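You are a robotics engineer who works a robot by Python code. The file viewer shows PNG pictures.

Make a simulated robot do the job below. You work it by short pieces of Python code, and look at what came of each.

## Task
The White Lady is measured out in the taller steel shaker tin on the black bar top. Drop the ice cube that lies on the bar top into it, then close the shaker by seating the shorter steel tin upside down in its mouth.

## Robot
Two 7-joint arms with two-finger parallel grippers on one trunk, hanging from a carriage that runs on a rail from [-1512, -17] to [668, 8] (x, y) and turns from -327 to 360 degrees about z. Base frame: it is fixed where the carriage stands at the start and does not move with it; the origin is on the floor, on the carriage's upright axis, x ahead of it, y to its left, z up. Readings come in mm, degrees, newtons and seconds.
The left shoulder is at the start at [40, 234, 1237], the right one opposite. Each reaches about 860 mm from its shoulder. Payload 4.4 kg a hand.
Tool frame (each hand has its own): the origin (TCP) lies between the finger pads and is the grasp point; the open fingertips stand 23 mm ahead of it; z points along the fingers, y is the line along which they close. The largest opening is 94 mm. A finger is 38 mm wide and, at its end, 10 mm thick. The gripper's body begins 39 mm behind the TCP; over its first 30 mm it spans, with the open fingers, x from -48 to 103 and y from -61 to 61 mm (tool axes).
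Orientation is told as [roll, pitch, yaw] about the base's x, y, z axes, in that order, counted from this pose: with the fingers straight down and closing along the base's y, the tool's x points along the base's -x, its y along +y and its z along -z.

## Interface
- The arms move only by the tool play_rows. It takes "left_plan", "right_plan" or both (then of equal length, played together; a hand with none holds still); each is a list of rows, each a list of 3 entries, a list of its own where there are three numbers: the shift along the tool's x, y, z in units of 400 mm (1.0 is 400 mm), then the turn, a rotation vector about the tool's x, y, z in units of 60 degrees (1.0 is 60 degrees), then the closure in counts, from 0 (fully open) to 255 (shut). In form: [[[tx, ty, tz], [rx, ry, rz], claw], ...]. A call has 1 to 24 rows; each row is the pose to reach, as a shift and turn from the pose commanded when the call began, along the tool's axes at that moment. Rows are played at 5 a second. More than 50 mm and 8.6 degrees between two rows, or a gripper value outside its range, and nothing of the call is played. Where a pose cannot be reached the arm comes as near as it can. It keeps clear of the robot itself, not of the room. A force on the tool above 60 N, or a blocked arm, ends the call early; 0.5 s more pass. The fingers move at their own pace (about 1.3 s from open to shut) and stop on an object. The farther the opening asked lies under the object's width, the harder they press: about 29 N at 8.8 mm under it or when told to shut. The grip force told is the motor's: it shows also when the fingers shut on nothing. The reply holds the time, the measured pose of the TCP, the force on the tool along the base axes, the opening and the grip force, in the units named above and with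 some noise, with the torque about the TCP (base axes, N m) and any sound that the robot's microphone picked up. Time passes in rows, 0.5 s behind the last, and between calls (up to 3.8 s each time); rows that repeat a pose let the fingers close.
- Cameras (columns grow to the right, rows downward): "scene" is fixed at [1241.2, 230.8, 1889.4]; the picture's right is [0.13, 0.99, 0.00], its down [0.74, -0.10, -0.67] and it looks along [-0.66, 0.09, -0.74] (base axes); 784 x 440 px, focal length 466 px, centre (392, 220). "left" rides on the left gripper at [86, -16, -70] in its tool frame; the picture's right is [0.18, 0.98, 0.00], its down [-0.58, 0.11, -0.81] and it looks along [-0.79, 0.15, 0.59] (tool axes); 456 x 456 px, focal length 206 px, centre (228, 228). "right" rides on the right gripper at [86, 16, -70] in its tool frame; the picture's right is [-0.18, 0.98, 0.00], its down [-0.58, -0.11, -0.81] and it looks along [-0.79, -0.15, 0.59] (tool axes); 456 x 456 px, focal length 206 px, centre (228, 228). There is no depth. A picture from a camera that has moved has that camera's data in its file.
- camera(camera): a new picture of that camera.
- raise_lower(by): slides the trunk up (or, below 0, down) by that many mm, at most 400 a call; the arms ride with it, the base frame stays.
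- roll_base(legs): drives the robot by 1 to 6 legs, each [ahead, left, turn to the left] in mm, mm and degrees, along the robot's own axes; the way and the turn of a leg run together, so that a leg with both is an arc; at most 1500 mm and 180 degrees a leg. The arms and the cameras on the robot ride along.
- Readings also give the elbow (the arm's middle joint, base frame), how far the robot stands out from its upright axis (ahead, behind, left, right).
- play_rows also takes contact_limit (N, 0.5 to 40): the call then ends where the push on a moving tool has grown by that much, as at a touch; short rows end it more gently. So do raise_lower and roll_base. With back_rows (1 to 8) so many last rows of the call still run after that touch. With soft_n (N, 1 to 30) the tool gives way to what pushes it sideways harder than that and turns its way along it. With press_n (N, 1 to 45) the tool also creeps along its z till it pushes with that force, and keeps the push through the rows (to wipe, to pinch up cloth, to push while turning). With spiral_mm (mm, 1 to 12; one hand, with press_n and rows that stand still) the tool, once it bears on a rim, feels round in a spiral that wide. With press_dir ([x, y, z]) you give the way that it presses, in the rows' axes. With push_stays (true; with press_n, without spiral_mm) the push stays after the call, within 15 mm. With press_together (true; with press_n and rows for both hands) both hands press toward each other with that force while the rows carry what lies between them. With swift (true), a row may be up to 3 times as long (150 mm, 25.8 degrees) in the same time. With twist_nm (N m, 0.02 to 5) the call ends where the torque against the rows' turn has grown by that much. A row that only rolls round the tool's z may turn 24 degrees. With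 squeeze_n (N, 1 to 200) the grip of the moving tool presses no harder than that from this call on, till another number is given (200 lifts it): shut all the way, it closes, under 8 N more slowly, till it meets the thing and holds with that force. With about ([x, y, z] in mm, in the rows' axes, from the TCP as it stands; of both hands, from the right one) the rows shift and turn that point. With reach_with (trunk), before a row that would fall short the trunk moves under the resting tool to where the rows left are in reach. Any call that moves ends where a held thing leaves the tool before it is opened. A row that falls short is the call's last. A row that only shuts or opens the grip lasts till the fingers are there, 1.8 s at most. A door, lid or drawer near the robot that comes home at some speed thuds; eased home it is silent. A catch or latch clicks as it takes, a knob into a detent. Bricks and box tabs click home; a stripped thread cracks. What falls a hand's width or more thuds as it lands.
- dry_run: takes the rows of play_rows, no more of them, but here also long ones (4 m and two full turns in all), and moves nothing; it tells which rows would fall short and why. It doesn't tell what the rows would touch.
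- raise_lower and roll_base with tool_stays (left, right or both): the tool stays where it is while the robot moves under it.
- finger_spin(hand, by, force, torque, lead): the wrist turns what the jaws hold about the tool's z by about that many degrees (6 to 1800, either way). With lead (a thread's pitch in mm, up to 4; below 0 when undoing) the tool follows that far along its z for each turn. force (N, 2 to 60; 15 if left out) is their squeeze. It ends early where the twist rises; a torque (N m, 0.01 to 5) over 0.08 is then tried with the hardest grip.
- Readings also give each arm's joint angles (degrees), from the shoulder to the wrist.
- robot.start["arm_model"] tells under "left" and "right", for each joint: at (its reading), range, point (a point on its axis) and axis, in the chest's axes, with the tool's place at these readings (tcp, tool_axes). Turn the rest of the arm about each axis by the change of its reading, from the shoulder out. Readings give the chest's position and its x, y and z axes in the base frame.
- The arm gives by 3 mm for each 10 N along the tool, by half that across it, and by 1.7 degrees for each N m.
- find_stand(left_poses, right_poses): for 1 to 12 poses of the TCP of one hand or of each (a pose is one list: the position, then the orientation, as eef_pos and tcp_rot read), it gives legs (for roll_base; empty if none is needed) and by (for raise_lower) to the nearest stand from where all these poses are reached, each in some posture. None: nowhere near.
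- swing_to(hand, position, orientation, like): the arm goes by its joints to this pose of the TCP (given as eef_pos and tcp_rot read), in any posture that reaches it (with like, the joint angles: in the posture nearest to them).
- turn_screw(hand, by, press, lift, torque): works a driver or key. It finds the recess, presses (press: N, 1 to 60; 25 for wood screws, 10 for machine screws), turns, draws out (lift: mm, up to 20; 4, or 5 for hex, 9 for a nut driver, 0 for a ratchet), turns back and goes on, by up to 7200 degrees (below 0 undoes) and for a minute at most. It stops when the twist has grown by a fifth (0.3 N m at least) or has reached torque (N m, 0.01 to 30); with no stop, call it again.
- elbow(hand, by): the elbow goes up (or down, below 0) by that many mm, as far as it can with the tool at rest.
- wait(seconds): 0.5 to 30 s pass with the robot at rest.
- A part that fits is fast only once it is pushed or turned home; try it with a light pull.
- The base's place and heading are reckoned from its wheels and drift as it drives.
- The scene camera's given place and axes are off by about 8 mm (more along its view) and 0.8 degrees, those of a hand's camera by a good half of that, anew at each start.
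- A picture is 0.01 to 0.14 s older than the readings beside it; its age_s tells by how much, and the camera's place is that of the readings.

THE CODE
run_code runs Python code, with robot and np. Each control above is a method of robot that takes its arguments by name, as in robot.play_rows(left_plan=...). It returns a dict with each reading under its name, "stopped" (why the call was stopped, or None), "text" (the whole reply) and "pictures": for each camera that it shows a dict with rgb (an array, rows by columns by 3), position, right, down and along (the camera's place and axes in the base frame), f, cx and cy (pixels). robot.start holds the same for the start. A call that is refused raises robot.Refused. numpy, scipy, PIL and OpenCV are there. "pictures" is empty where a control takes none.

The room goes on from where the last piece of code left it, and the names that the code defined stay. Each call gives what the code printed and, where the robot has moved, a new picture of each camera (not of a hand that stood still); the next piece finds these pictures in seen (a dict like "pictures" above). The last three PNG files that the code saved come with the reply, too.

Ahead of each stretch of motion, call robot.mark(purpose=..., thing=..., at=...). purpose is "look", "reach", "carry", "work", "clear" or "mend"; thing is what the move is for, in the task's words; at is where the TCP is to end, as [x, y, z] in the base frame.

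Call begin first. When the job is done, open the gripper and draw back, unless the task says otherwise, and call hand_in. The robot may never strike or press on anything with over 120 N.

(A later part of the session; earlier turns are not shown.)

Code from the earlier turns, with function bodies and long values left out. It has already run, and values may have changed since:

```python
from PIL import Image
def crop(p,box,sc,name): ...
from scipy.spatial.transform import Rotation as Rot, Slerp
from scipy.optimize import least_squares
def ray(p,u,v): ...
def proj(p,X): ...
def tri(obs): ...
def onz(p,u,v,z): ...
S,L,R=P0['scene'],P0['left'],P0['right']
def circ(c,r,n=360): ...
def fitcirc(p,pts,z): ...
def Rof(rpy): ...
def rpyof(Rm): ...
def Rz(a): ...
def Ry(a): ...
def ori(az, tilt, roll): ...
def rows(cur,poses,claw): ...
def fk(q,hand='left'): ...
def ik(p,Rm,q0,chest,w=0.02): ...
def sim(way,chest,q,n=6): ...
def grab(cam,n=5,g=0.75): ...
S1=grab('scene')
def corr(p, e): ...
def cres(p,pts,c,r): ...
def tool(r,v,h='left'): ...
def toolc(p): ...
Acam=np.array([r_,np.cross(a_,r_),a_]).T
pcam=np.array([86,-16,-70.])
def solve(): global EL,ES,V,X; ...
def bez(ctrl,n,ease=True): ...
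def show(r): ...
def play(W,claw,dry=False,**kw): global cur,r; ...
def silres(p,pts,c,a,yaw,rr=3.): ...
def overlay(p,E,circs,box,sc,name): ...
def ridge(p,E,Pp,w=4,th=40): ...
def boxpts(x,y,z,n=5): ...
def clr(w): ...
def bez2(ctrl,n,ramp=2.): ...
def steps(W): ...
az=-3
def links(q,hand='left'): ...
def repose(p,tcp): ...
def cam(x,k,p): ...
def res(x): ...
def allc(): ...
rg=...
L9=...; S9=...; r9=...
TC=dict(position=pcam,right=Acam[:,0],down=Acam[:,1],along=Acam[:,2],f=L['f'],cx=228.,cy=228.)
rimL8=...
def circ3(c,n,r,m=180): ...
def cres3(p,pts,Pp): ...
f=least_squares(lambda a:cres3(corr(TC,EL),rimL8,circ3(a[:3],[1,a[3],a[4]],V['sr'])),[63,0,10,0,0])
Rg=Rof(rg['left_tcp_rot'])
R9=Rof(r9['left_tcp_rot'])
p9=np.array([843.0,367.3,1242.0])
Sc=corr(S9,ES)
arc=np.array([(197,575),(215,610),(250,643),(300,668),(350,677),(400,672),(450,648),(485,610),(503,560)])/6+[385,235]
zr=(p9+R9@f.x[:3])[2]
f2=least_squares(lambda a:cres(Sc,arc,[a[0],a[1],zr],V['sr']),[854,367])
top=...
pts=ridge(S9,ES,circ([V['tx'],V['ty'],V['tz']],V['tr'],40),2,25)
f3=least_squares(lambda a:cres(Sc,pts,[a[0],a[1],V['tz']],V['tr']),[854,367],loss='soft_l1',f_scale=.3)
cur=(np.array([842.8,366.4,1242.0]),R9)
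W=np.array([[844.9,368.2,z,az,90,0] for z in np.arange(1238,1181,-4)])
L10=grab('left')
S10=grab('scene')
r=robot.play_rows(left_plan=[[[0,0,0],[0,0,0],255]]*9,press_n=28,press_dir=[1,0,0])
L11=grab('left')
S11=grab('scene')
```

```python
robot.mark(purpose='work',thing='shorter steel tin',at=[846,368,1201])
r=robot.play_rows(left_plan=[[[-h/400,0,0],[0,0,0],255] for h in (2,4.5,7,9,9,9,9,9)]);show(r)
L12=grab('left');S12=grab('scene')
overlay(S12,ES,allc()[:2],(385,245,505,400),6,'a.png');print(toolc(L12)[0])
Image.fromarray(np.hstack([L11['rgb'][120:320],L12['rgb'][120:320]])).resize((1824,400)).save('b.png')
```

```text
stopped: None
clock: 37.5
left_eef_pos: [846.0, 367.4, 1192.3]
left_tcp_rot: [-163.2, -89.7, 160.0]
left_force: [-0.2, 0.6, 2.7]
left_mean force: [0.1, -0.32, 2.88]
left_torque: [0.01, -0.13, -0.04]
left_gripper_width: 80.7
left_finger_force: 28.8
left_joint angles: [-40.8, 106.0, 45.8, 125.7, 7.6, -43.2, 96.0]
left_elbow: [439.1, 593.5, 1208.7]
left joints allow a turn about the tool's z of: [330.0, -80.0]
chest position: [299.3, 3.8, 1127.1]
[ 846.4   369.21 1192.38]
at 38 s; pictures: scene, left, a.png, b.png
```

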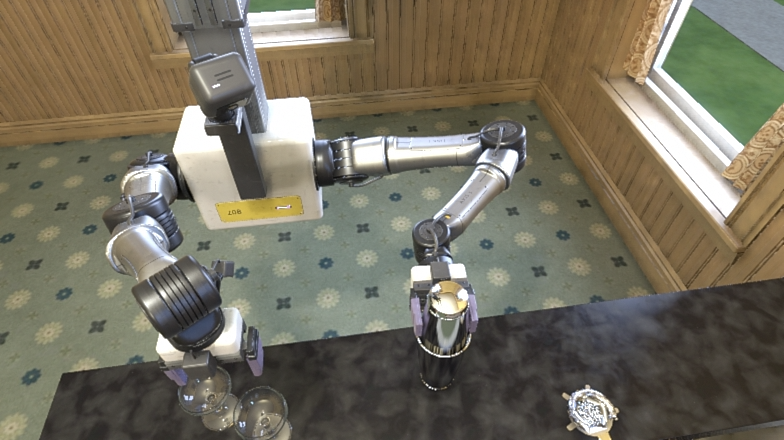

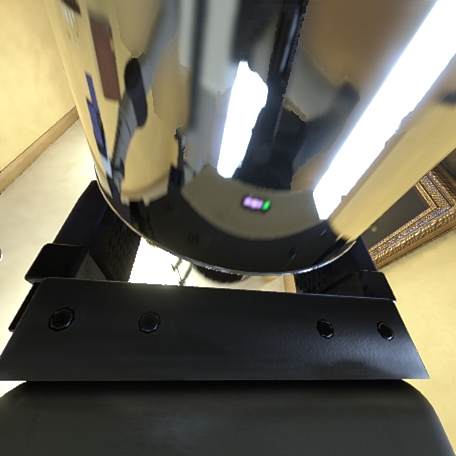

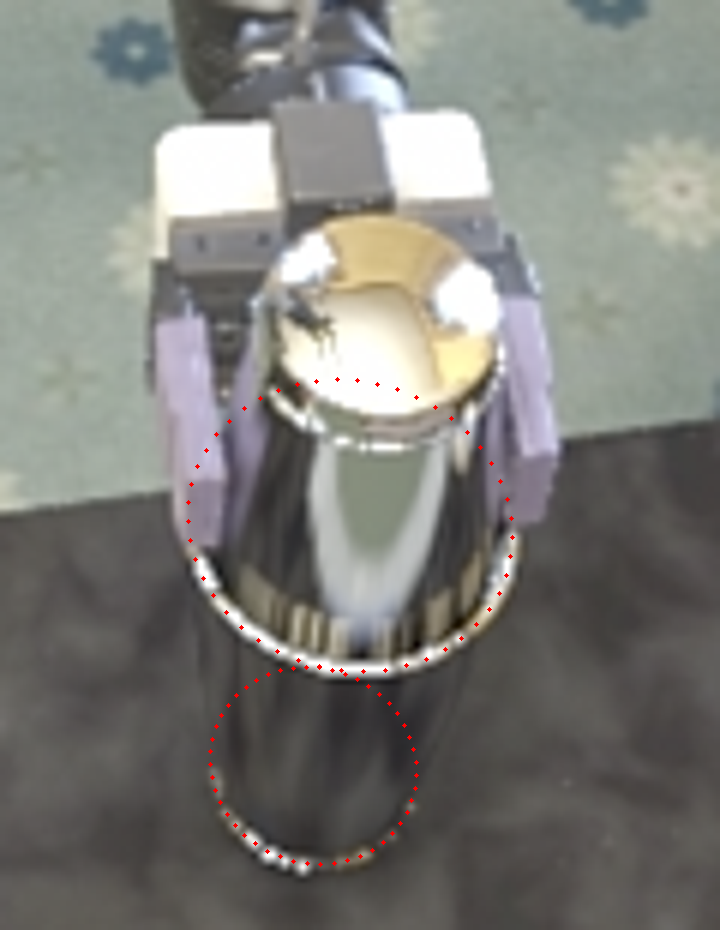

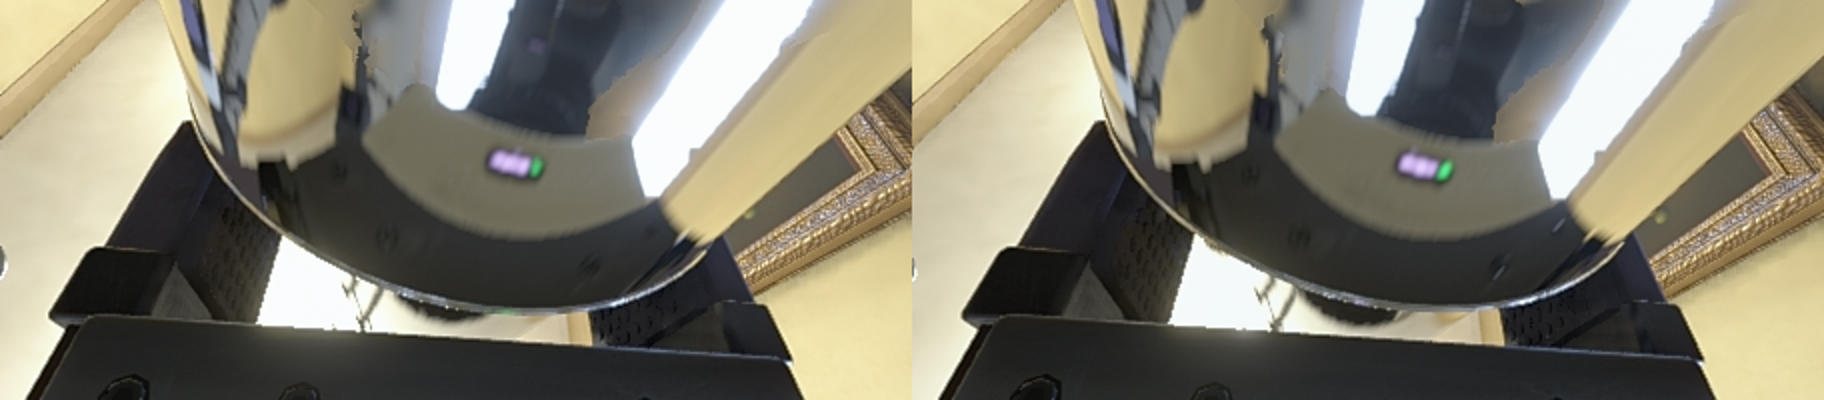

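```python
robot.mark(purpose='work',thing='shorter steel tin',at=[846,368,1198])
r=robot.play_rows(left_plan=[[[-h/400,0,0],[0,0,0],255] for h in (3,6,9,9,9,9,9)]);show(r)
L13=grab('left');S13=grab('scene')
overlay(S13,ES,allc()[:2],(385,245,505,400),6,'a.png');print(toolc(L13)[0])
Image.fromarray(np.hstack([L12['rgb'][120:320],L13['rgb'][120:320]])).resize((1824,400)).save('b.png')
```

```text
stopped: None
clock: 39.0
left_eef_pos: [847.5, 367.4, 1199.1]
left_tcp_rot: [-11.5, -89.9, 8.4]
left_force: [-1.0, -0.5, -4.0]
left_mean force: [0.13, 0.03, -4.91]
left_torque: [0.0, 0.04, 0.01]
left_gripper_width: 80.7
left_finger_force: 28.9
left_joint angles: [-39.6, 106.5, 45.6, 125.3, 9.8, -43.0, 94.7]
left_elbow: [437.2, 590.5, 1211.8]
left joints allow a turn about the tool's z of: [330.0, -90.0]
chest position: [298.8, 3.4, 1127.0]
[ 846.56  368.6  1197.6 ]
at 39 s; pictures: scene, left, a.png, b.png
```

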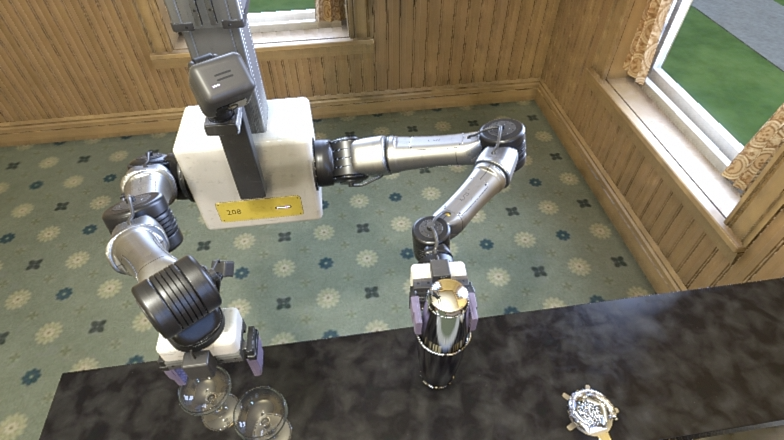

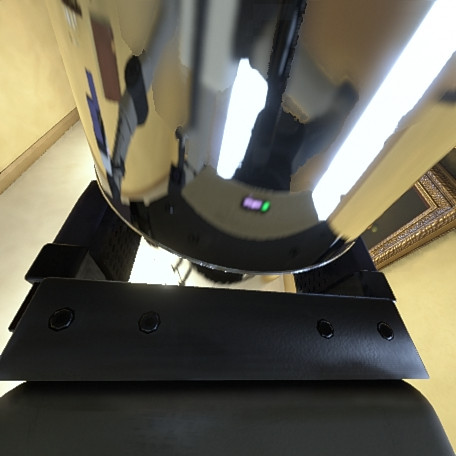

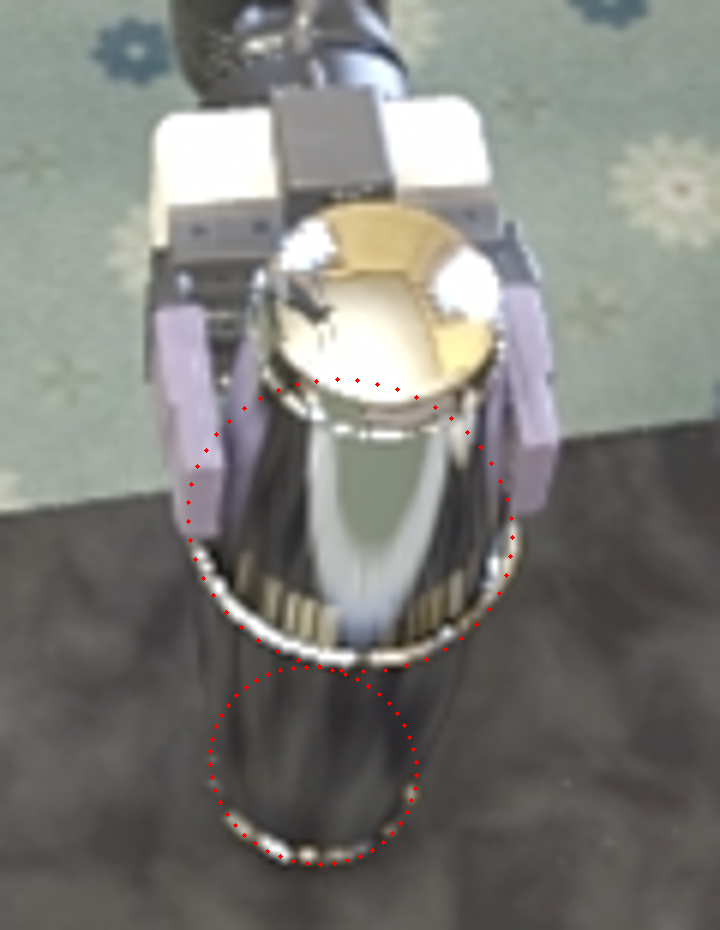

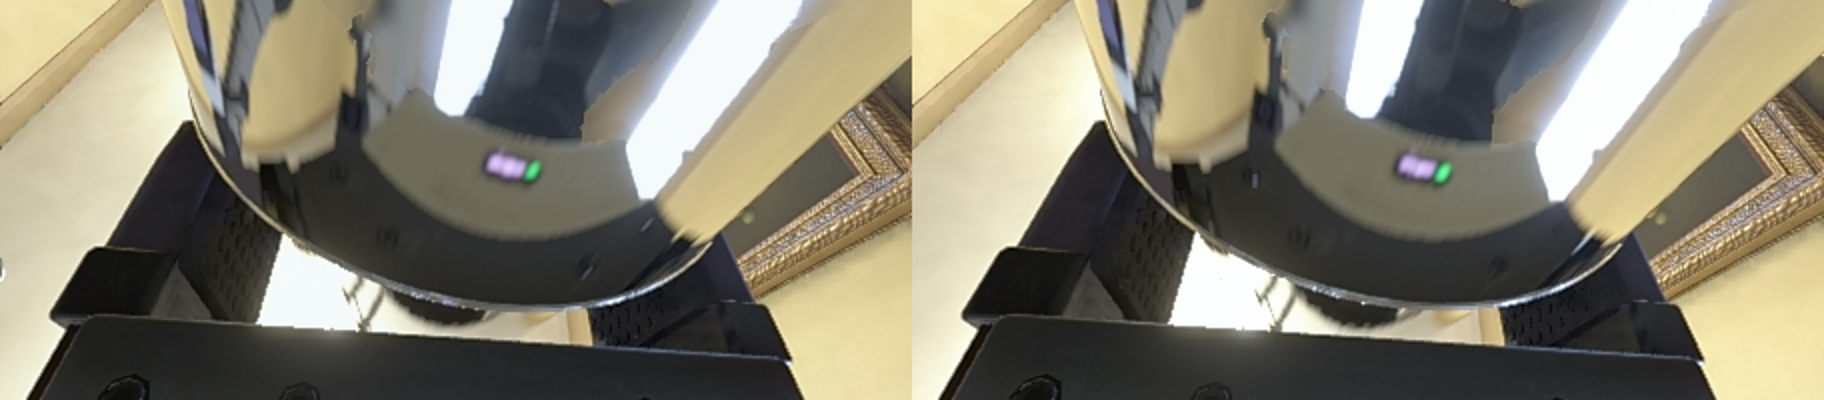

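```python
robot.mark(purpose='carry',thing='closed shaker',at=[846,368,1192])
r=robot.play_rows(left_plan=[[[h/400,0,0],[0,0,0],255] for h in (3,5.5,7,8,8,8)]);show(r)
back=[[[0,0,0],[0,0,0],0]]+[[[-u/400,0,-b/400],[0,0,0],0] for u,b in zip((0,1,3,6,10,14,18,20),(6,18,38,62,86,108,123,130))]
t=robot.dry_run(left_plan=back)['text'];print(t)
if not r['stopped'] and r['left_mean force'][2]>-2 and 'every row' in t:
    robot.mark(purpose='clear',thing='closed shaker',at=[716,375,1212])
    r=robot.play_rows(left_plan=back);show(r)
    S14=grab('scene');L14=grab('left')
    overlay(S14,ES,allc()[:2]+[([V['tx'],V['ty'],1267],29.6)],(385,245,505,400),6,'a.png')
    crop(L14,(100,0,356,200),4,'b.png')
```

```text
stopped: None
clock: 40.3
left_eef_pos: [844.9, 369.8, 1192.4]
left_tcp_rot: [-53.2, -89.7, 50.0]
left_force: [-0.7, -1.4, -0.4]
left_mean force: [-0.57, -1.1, -0.78]
left_torque: [-0.11, 0.04, -0.02]
left_gripper_width: 80.7
left_finger_force: 29.3
left_joint angles: [-40.4, 106.1, 45.6, 125.7, 8.4, -43.2, 95.6]
left_elbow: [438.3, 590.2, 1208.7]
left joints allow a turn about the tool's z of: [330.0, -80.0]
chest position: [299.0, 3.5, 1127.1]
left hand would fall short: row 9 (row 9: joint 4 at its end (1 is at the shoulder); short by 9.0 mm and 0.0 degrees; the last pose is in reach with the trunk moved by -50.0 mm; with reach_with the robot looks for a place from which the rows are in reach)
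at 40 s; pictures: scene, left
```

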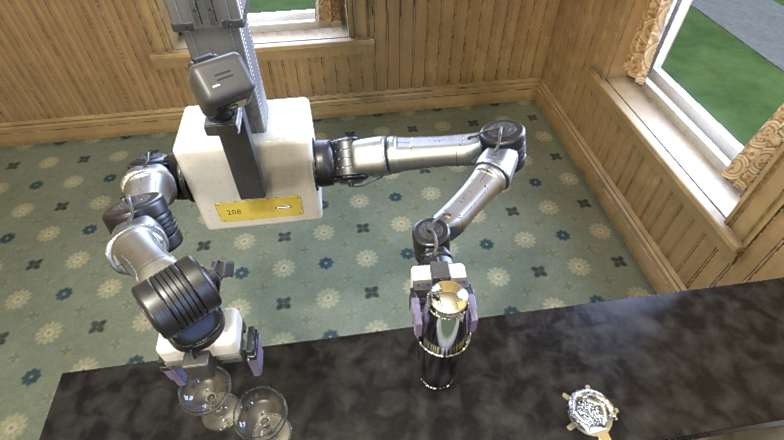

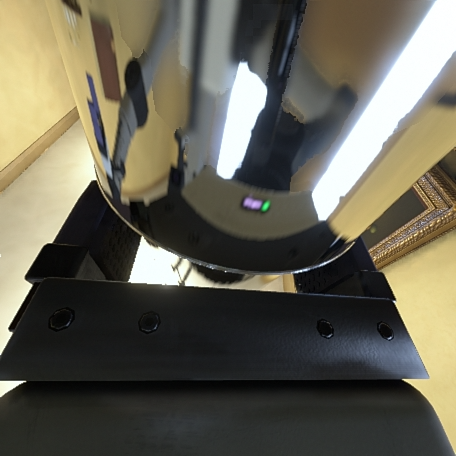

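```python
back=[[[0,0,0],[0,0,0],0]]+[[[-u/400,y/400,-b/400],[0,0,0],0] for u,y,b in zip((0,1,3,8,16,26,35,40),(0,0,0,2,12,30,48,58),(6,18,38,62,86,106,119,125))]
t=robot.dry_run(left_plan=back)['text'];print(t)
if 'every row' in t:
    robot.mark(purpose='clear',thing='closed shaker',at=[724,433,1232])
    r=robot.play_rows(left_plan=back);show(r)
    S14=grab('scene');L14=grab('left')
    overlay(S14,ES,allc()[:2]+[([V['tx'],V['ty'],1267],29.6)],(385,245,505,400),6,'a.png')
    Image.fromarray(np.vstack([S1['rgb'][270:,150:650],S14['rgb'][270:,150:650]])).resize((1250,850)).save('b.png')
```

```text
every row is in reach
stopped: None
clock: 43.0
left_eef_pos: [723.4, 432.5, 1230.5]
left_tcp_rot: [-42.0, -89.7, 38.7]
left_force: [-0.7, 0.0, 0.7]
left_torque: [0.01, 0.02, 0.0]
left_gripper_width: 93.9
left_finger_force: 0.0
left_joint angles: [-26.2, 77.9, 56.3, 136.6, 45.2, -46.6, 49.7]
left_elbow: [332.7, 611.1, 1071.8]
left joints allow a turn about the tool's z of: [230.0, -190.0]
chest position: [299.0, 3.7, 1126.8]
at 43 s; pictures: scene, left, a.png, b.png
```

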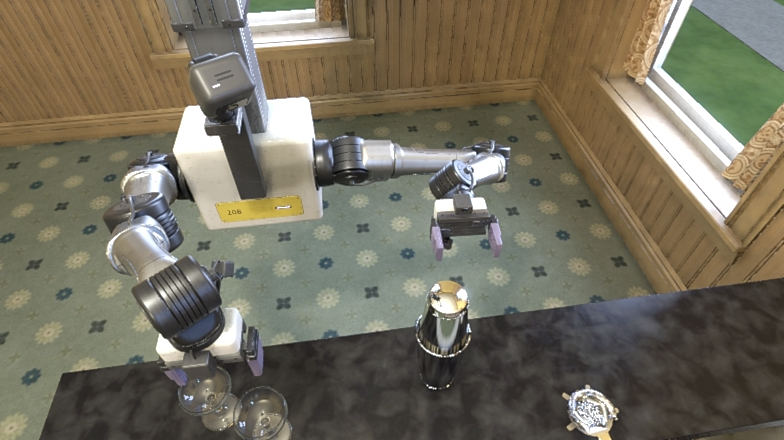

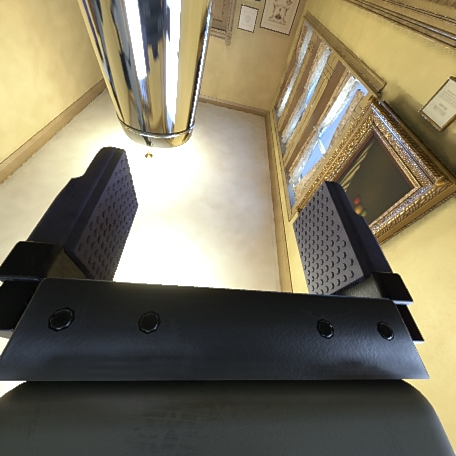

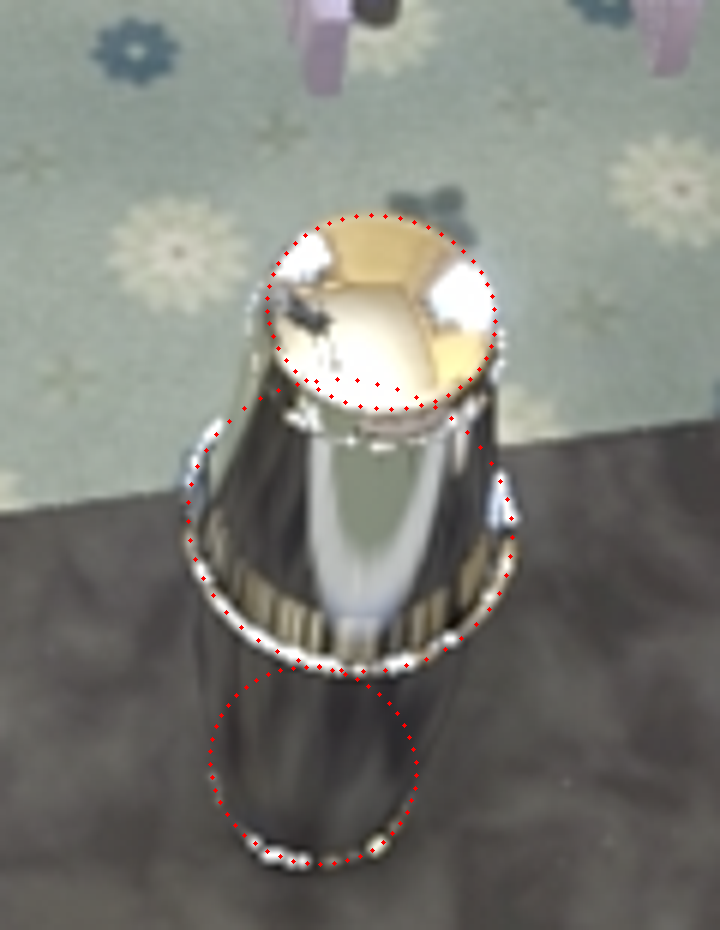

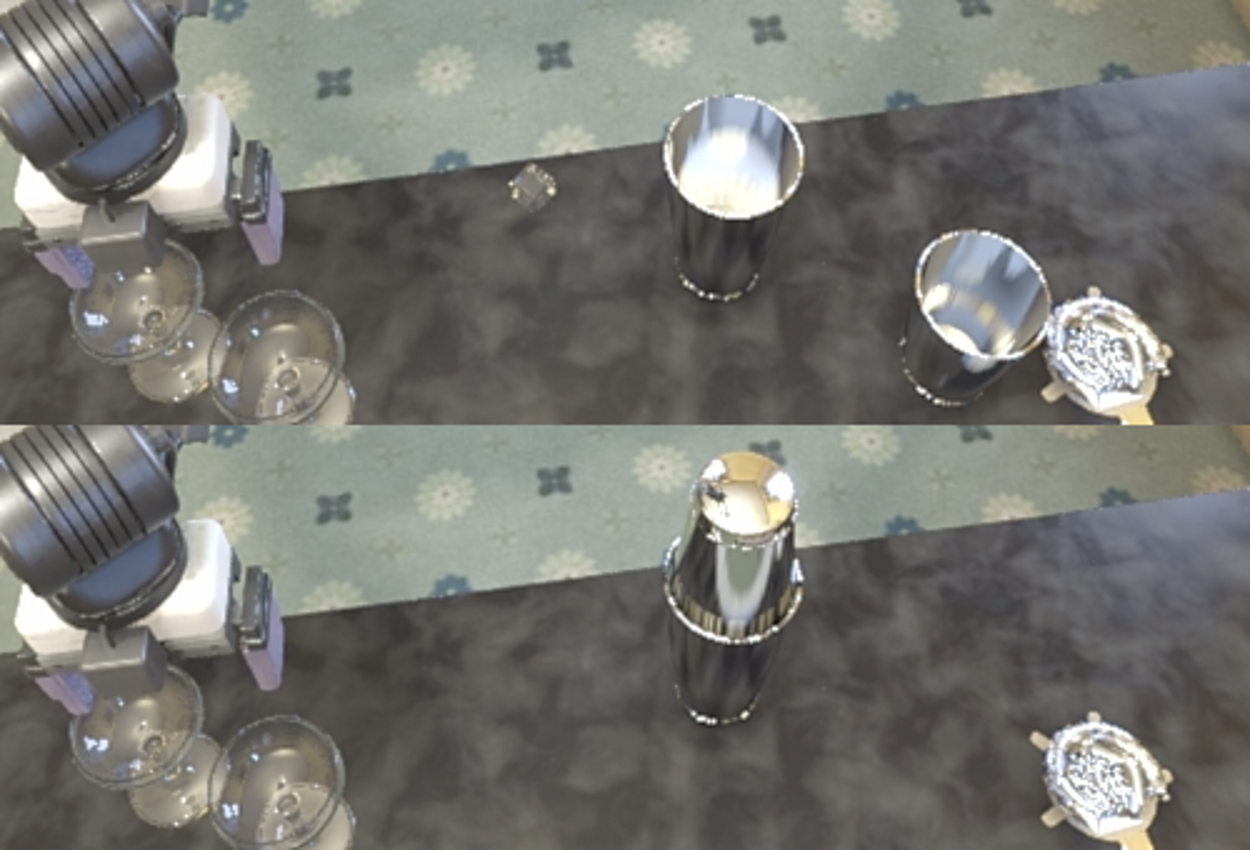

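Request:
hand_in()

```text
Handed in.
```

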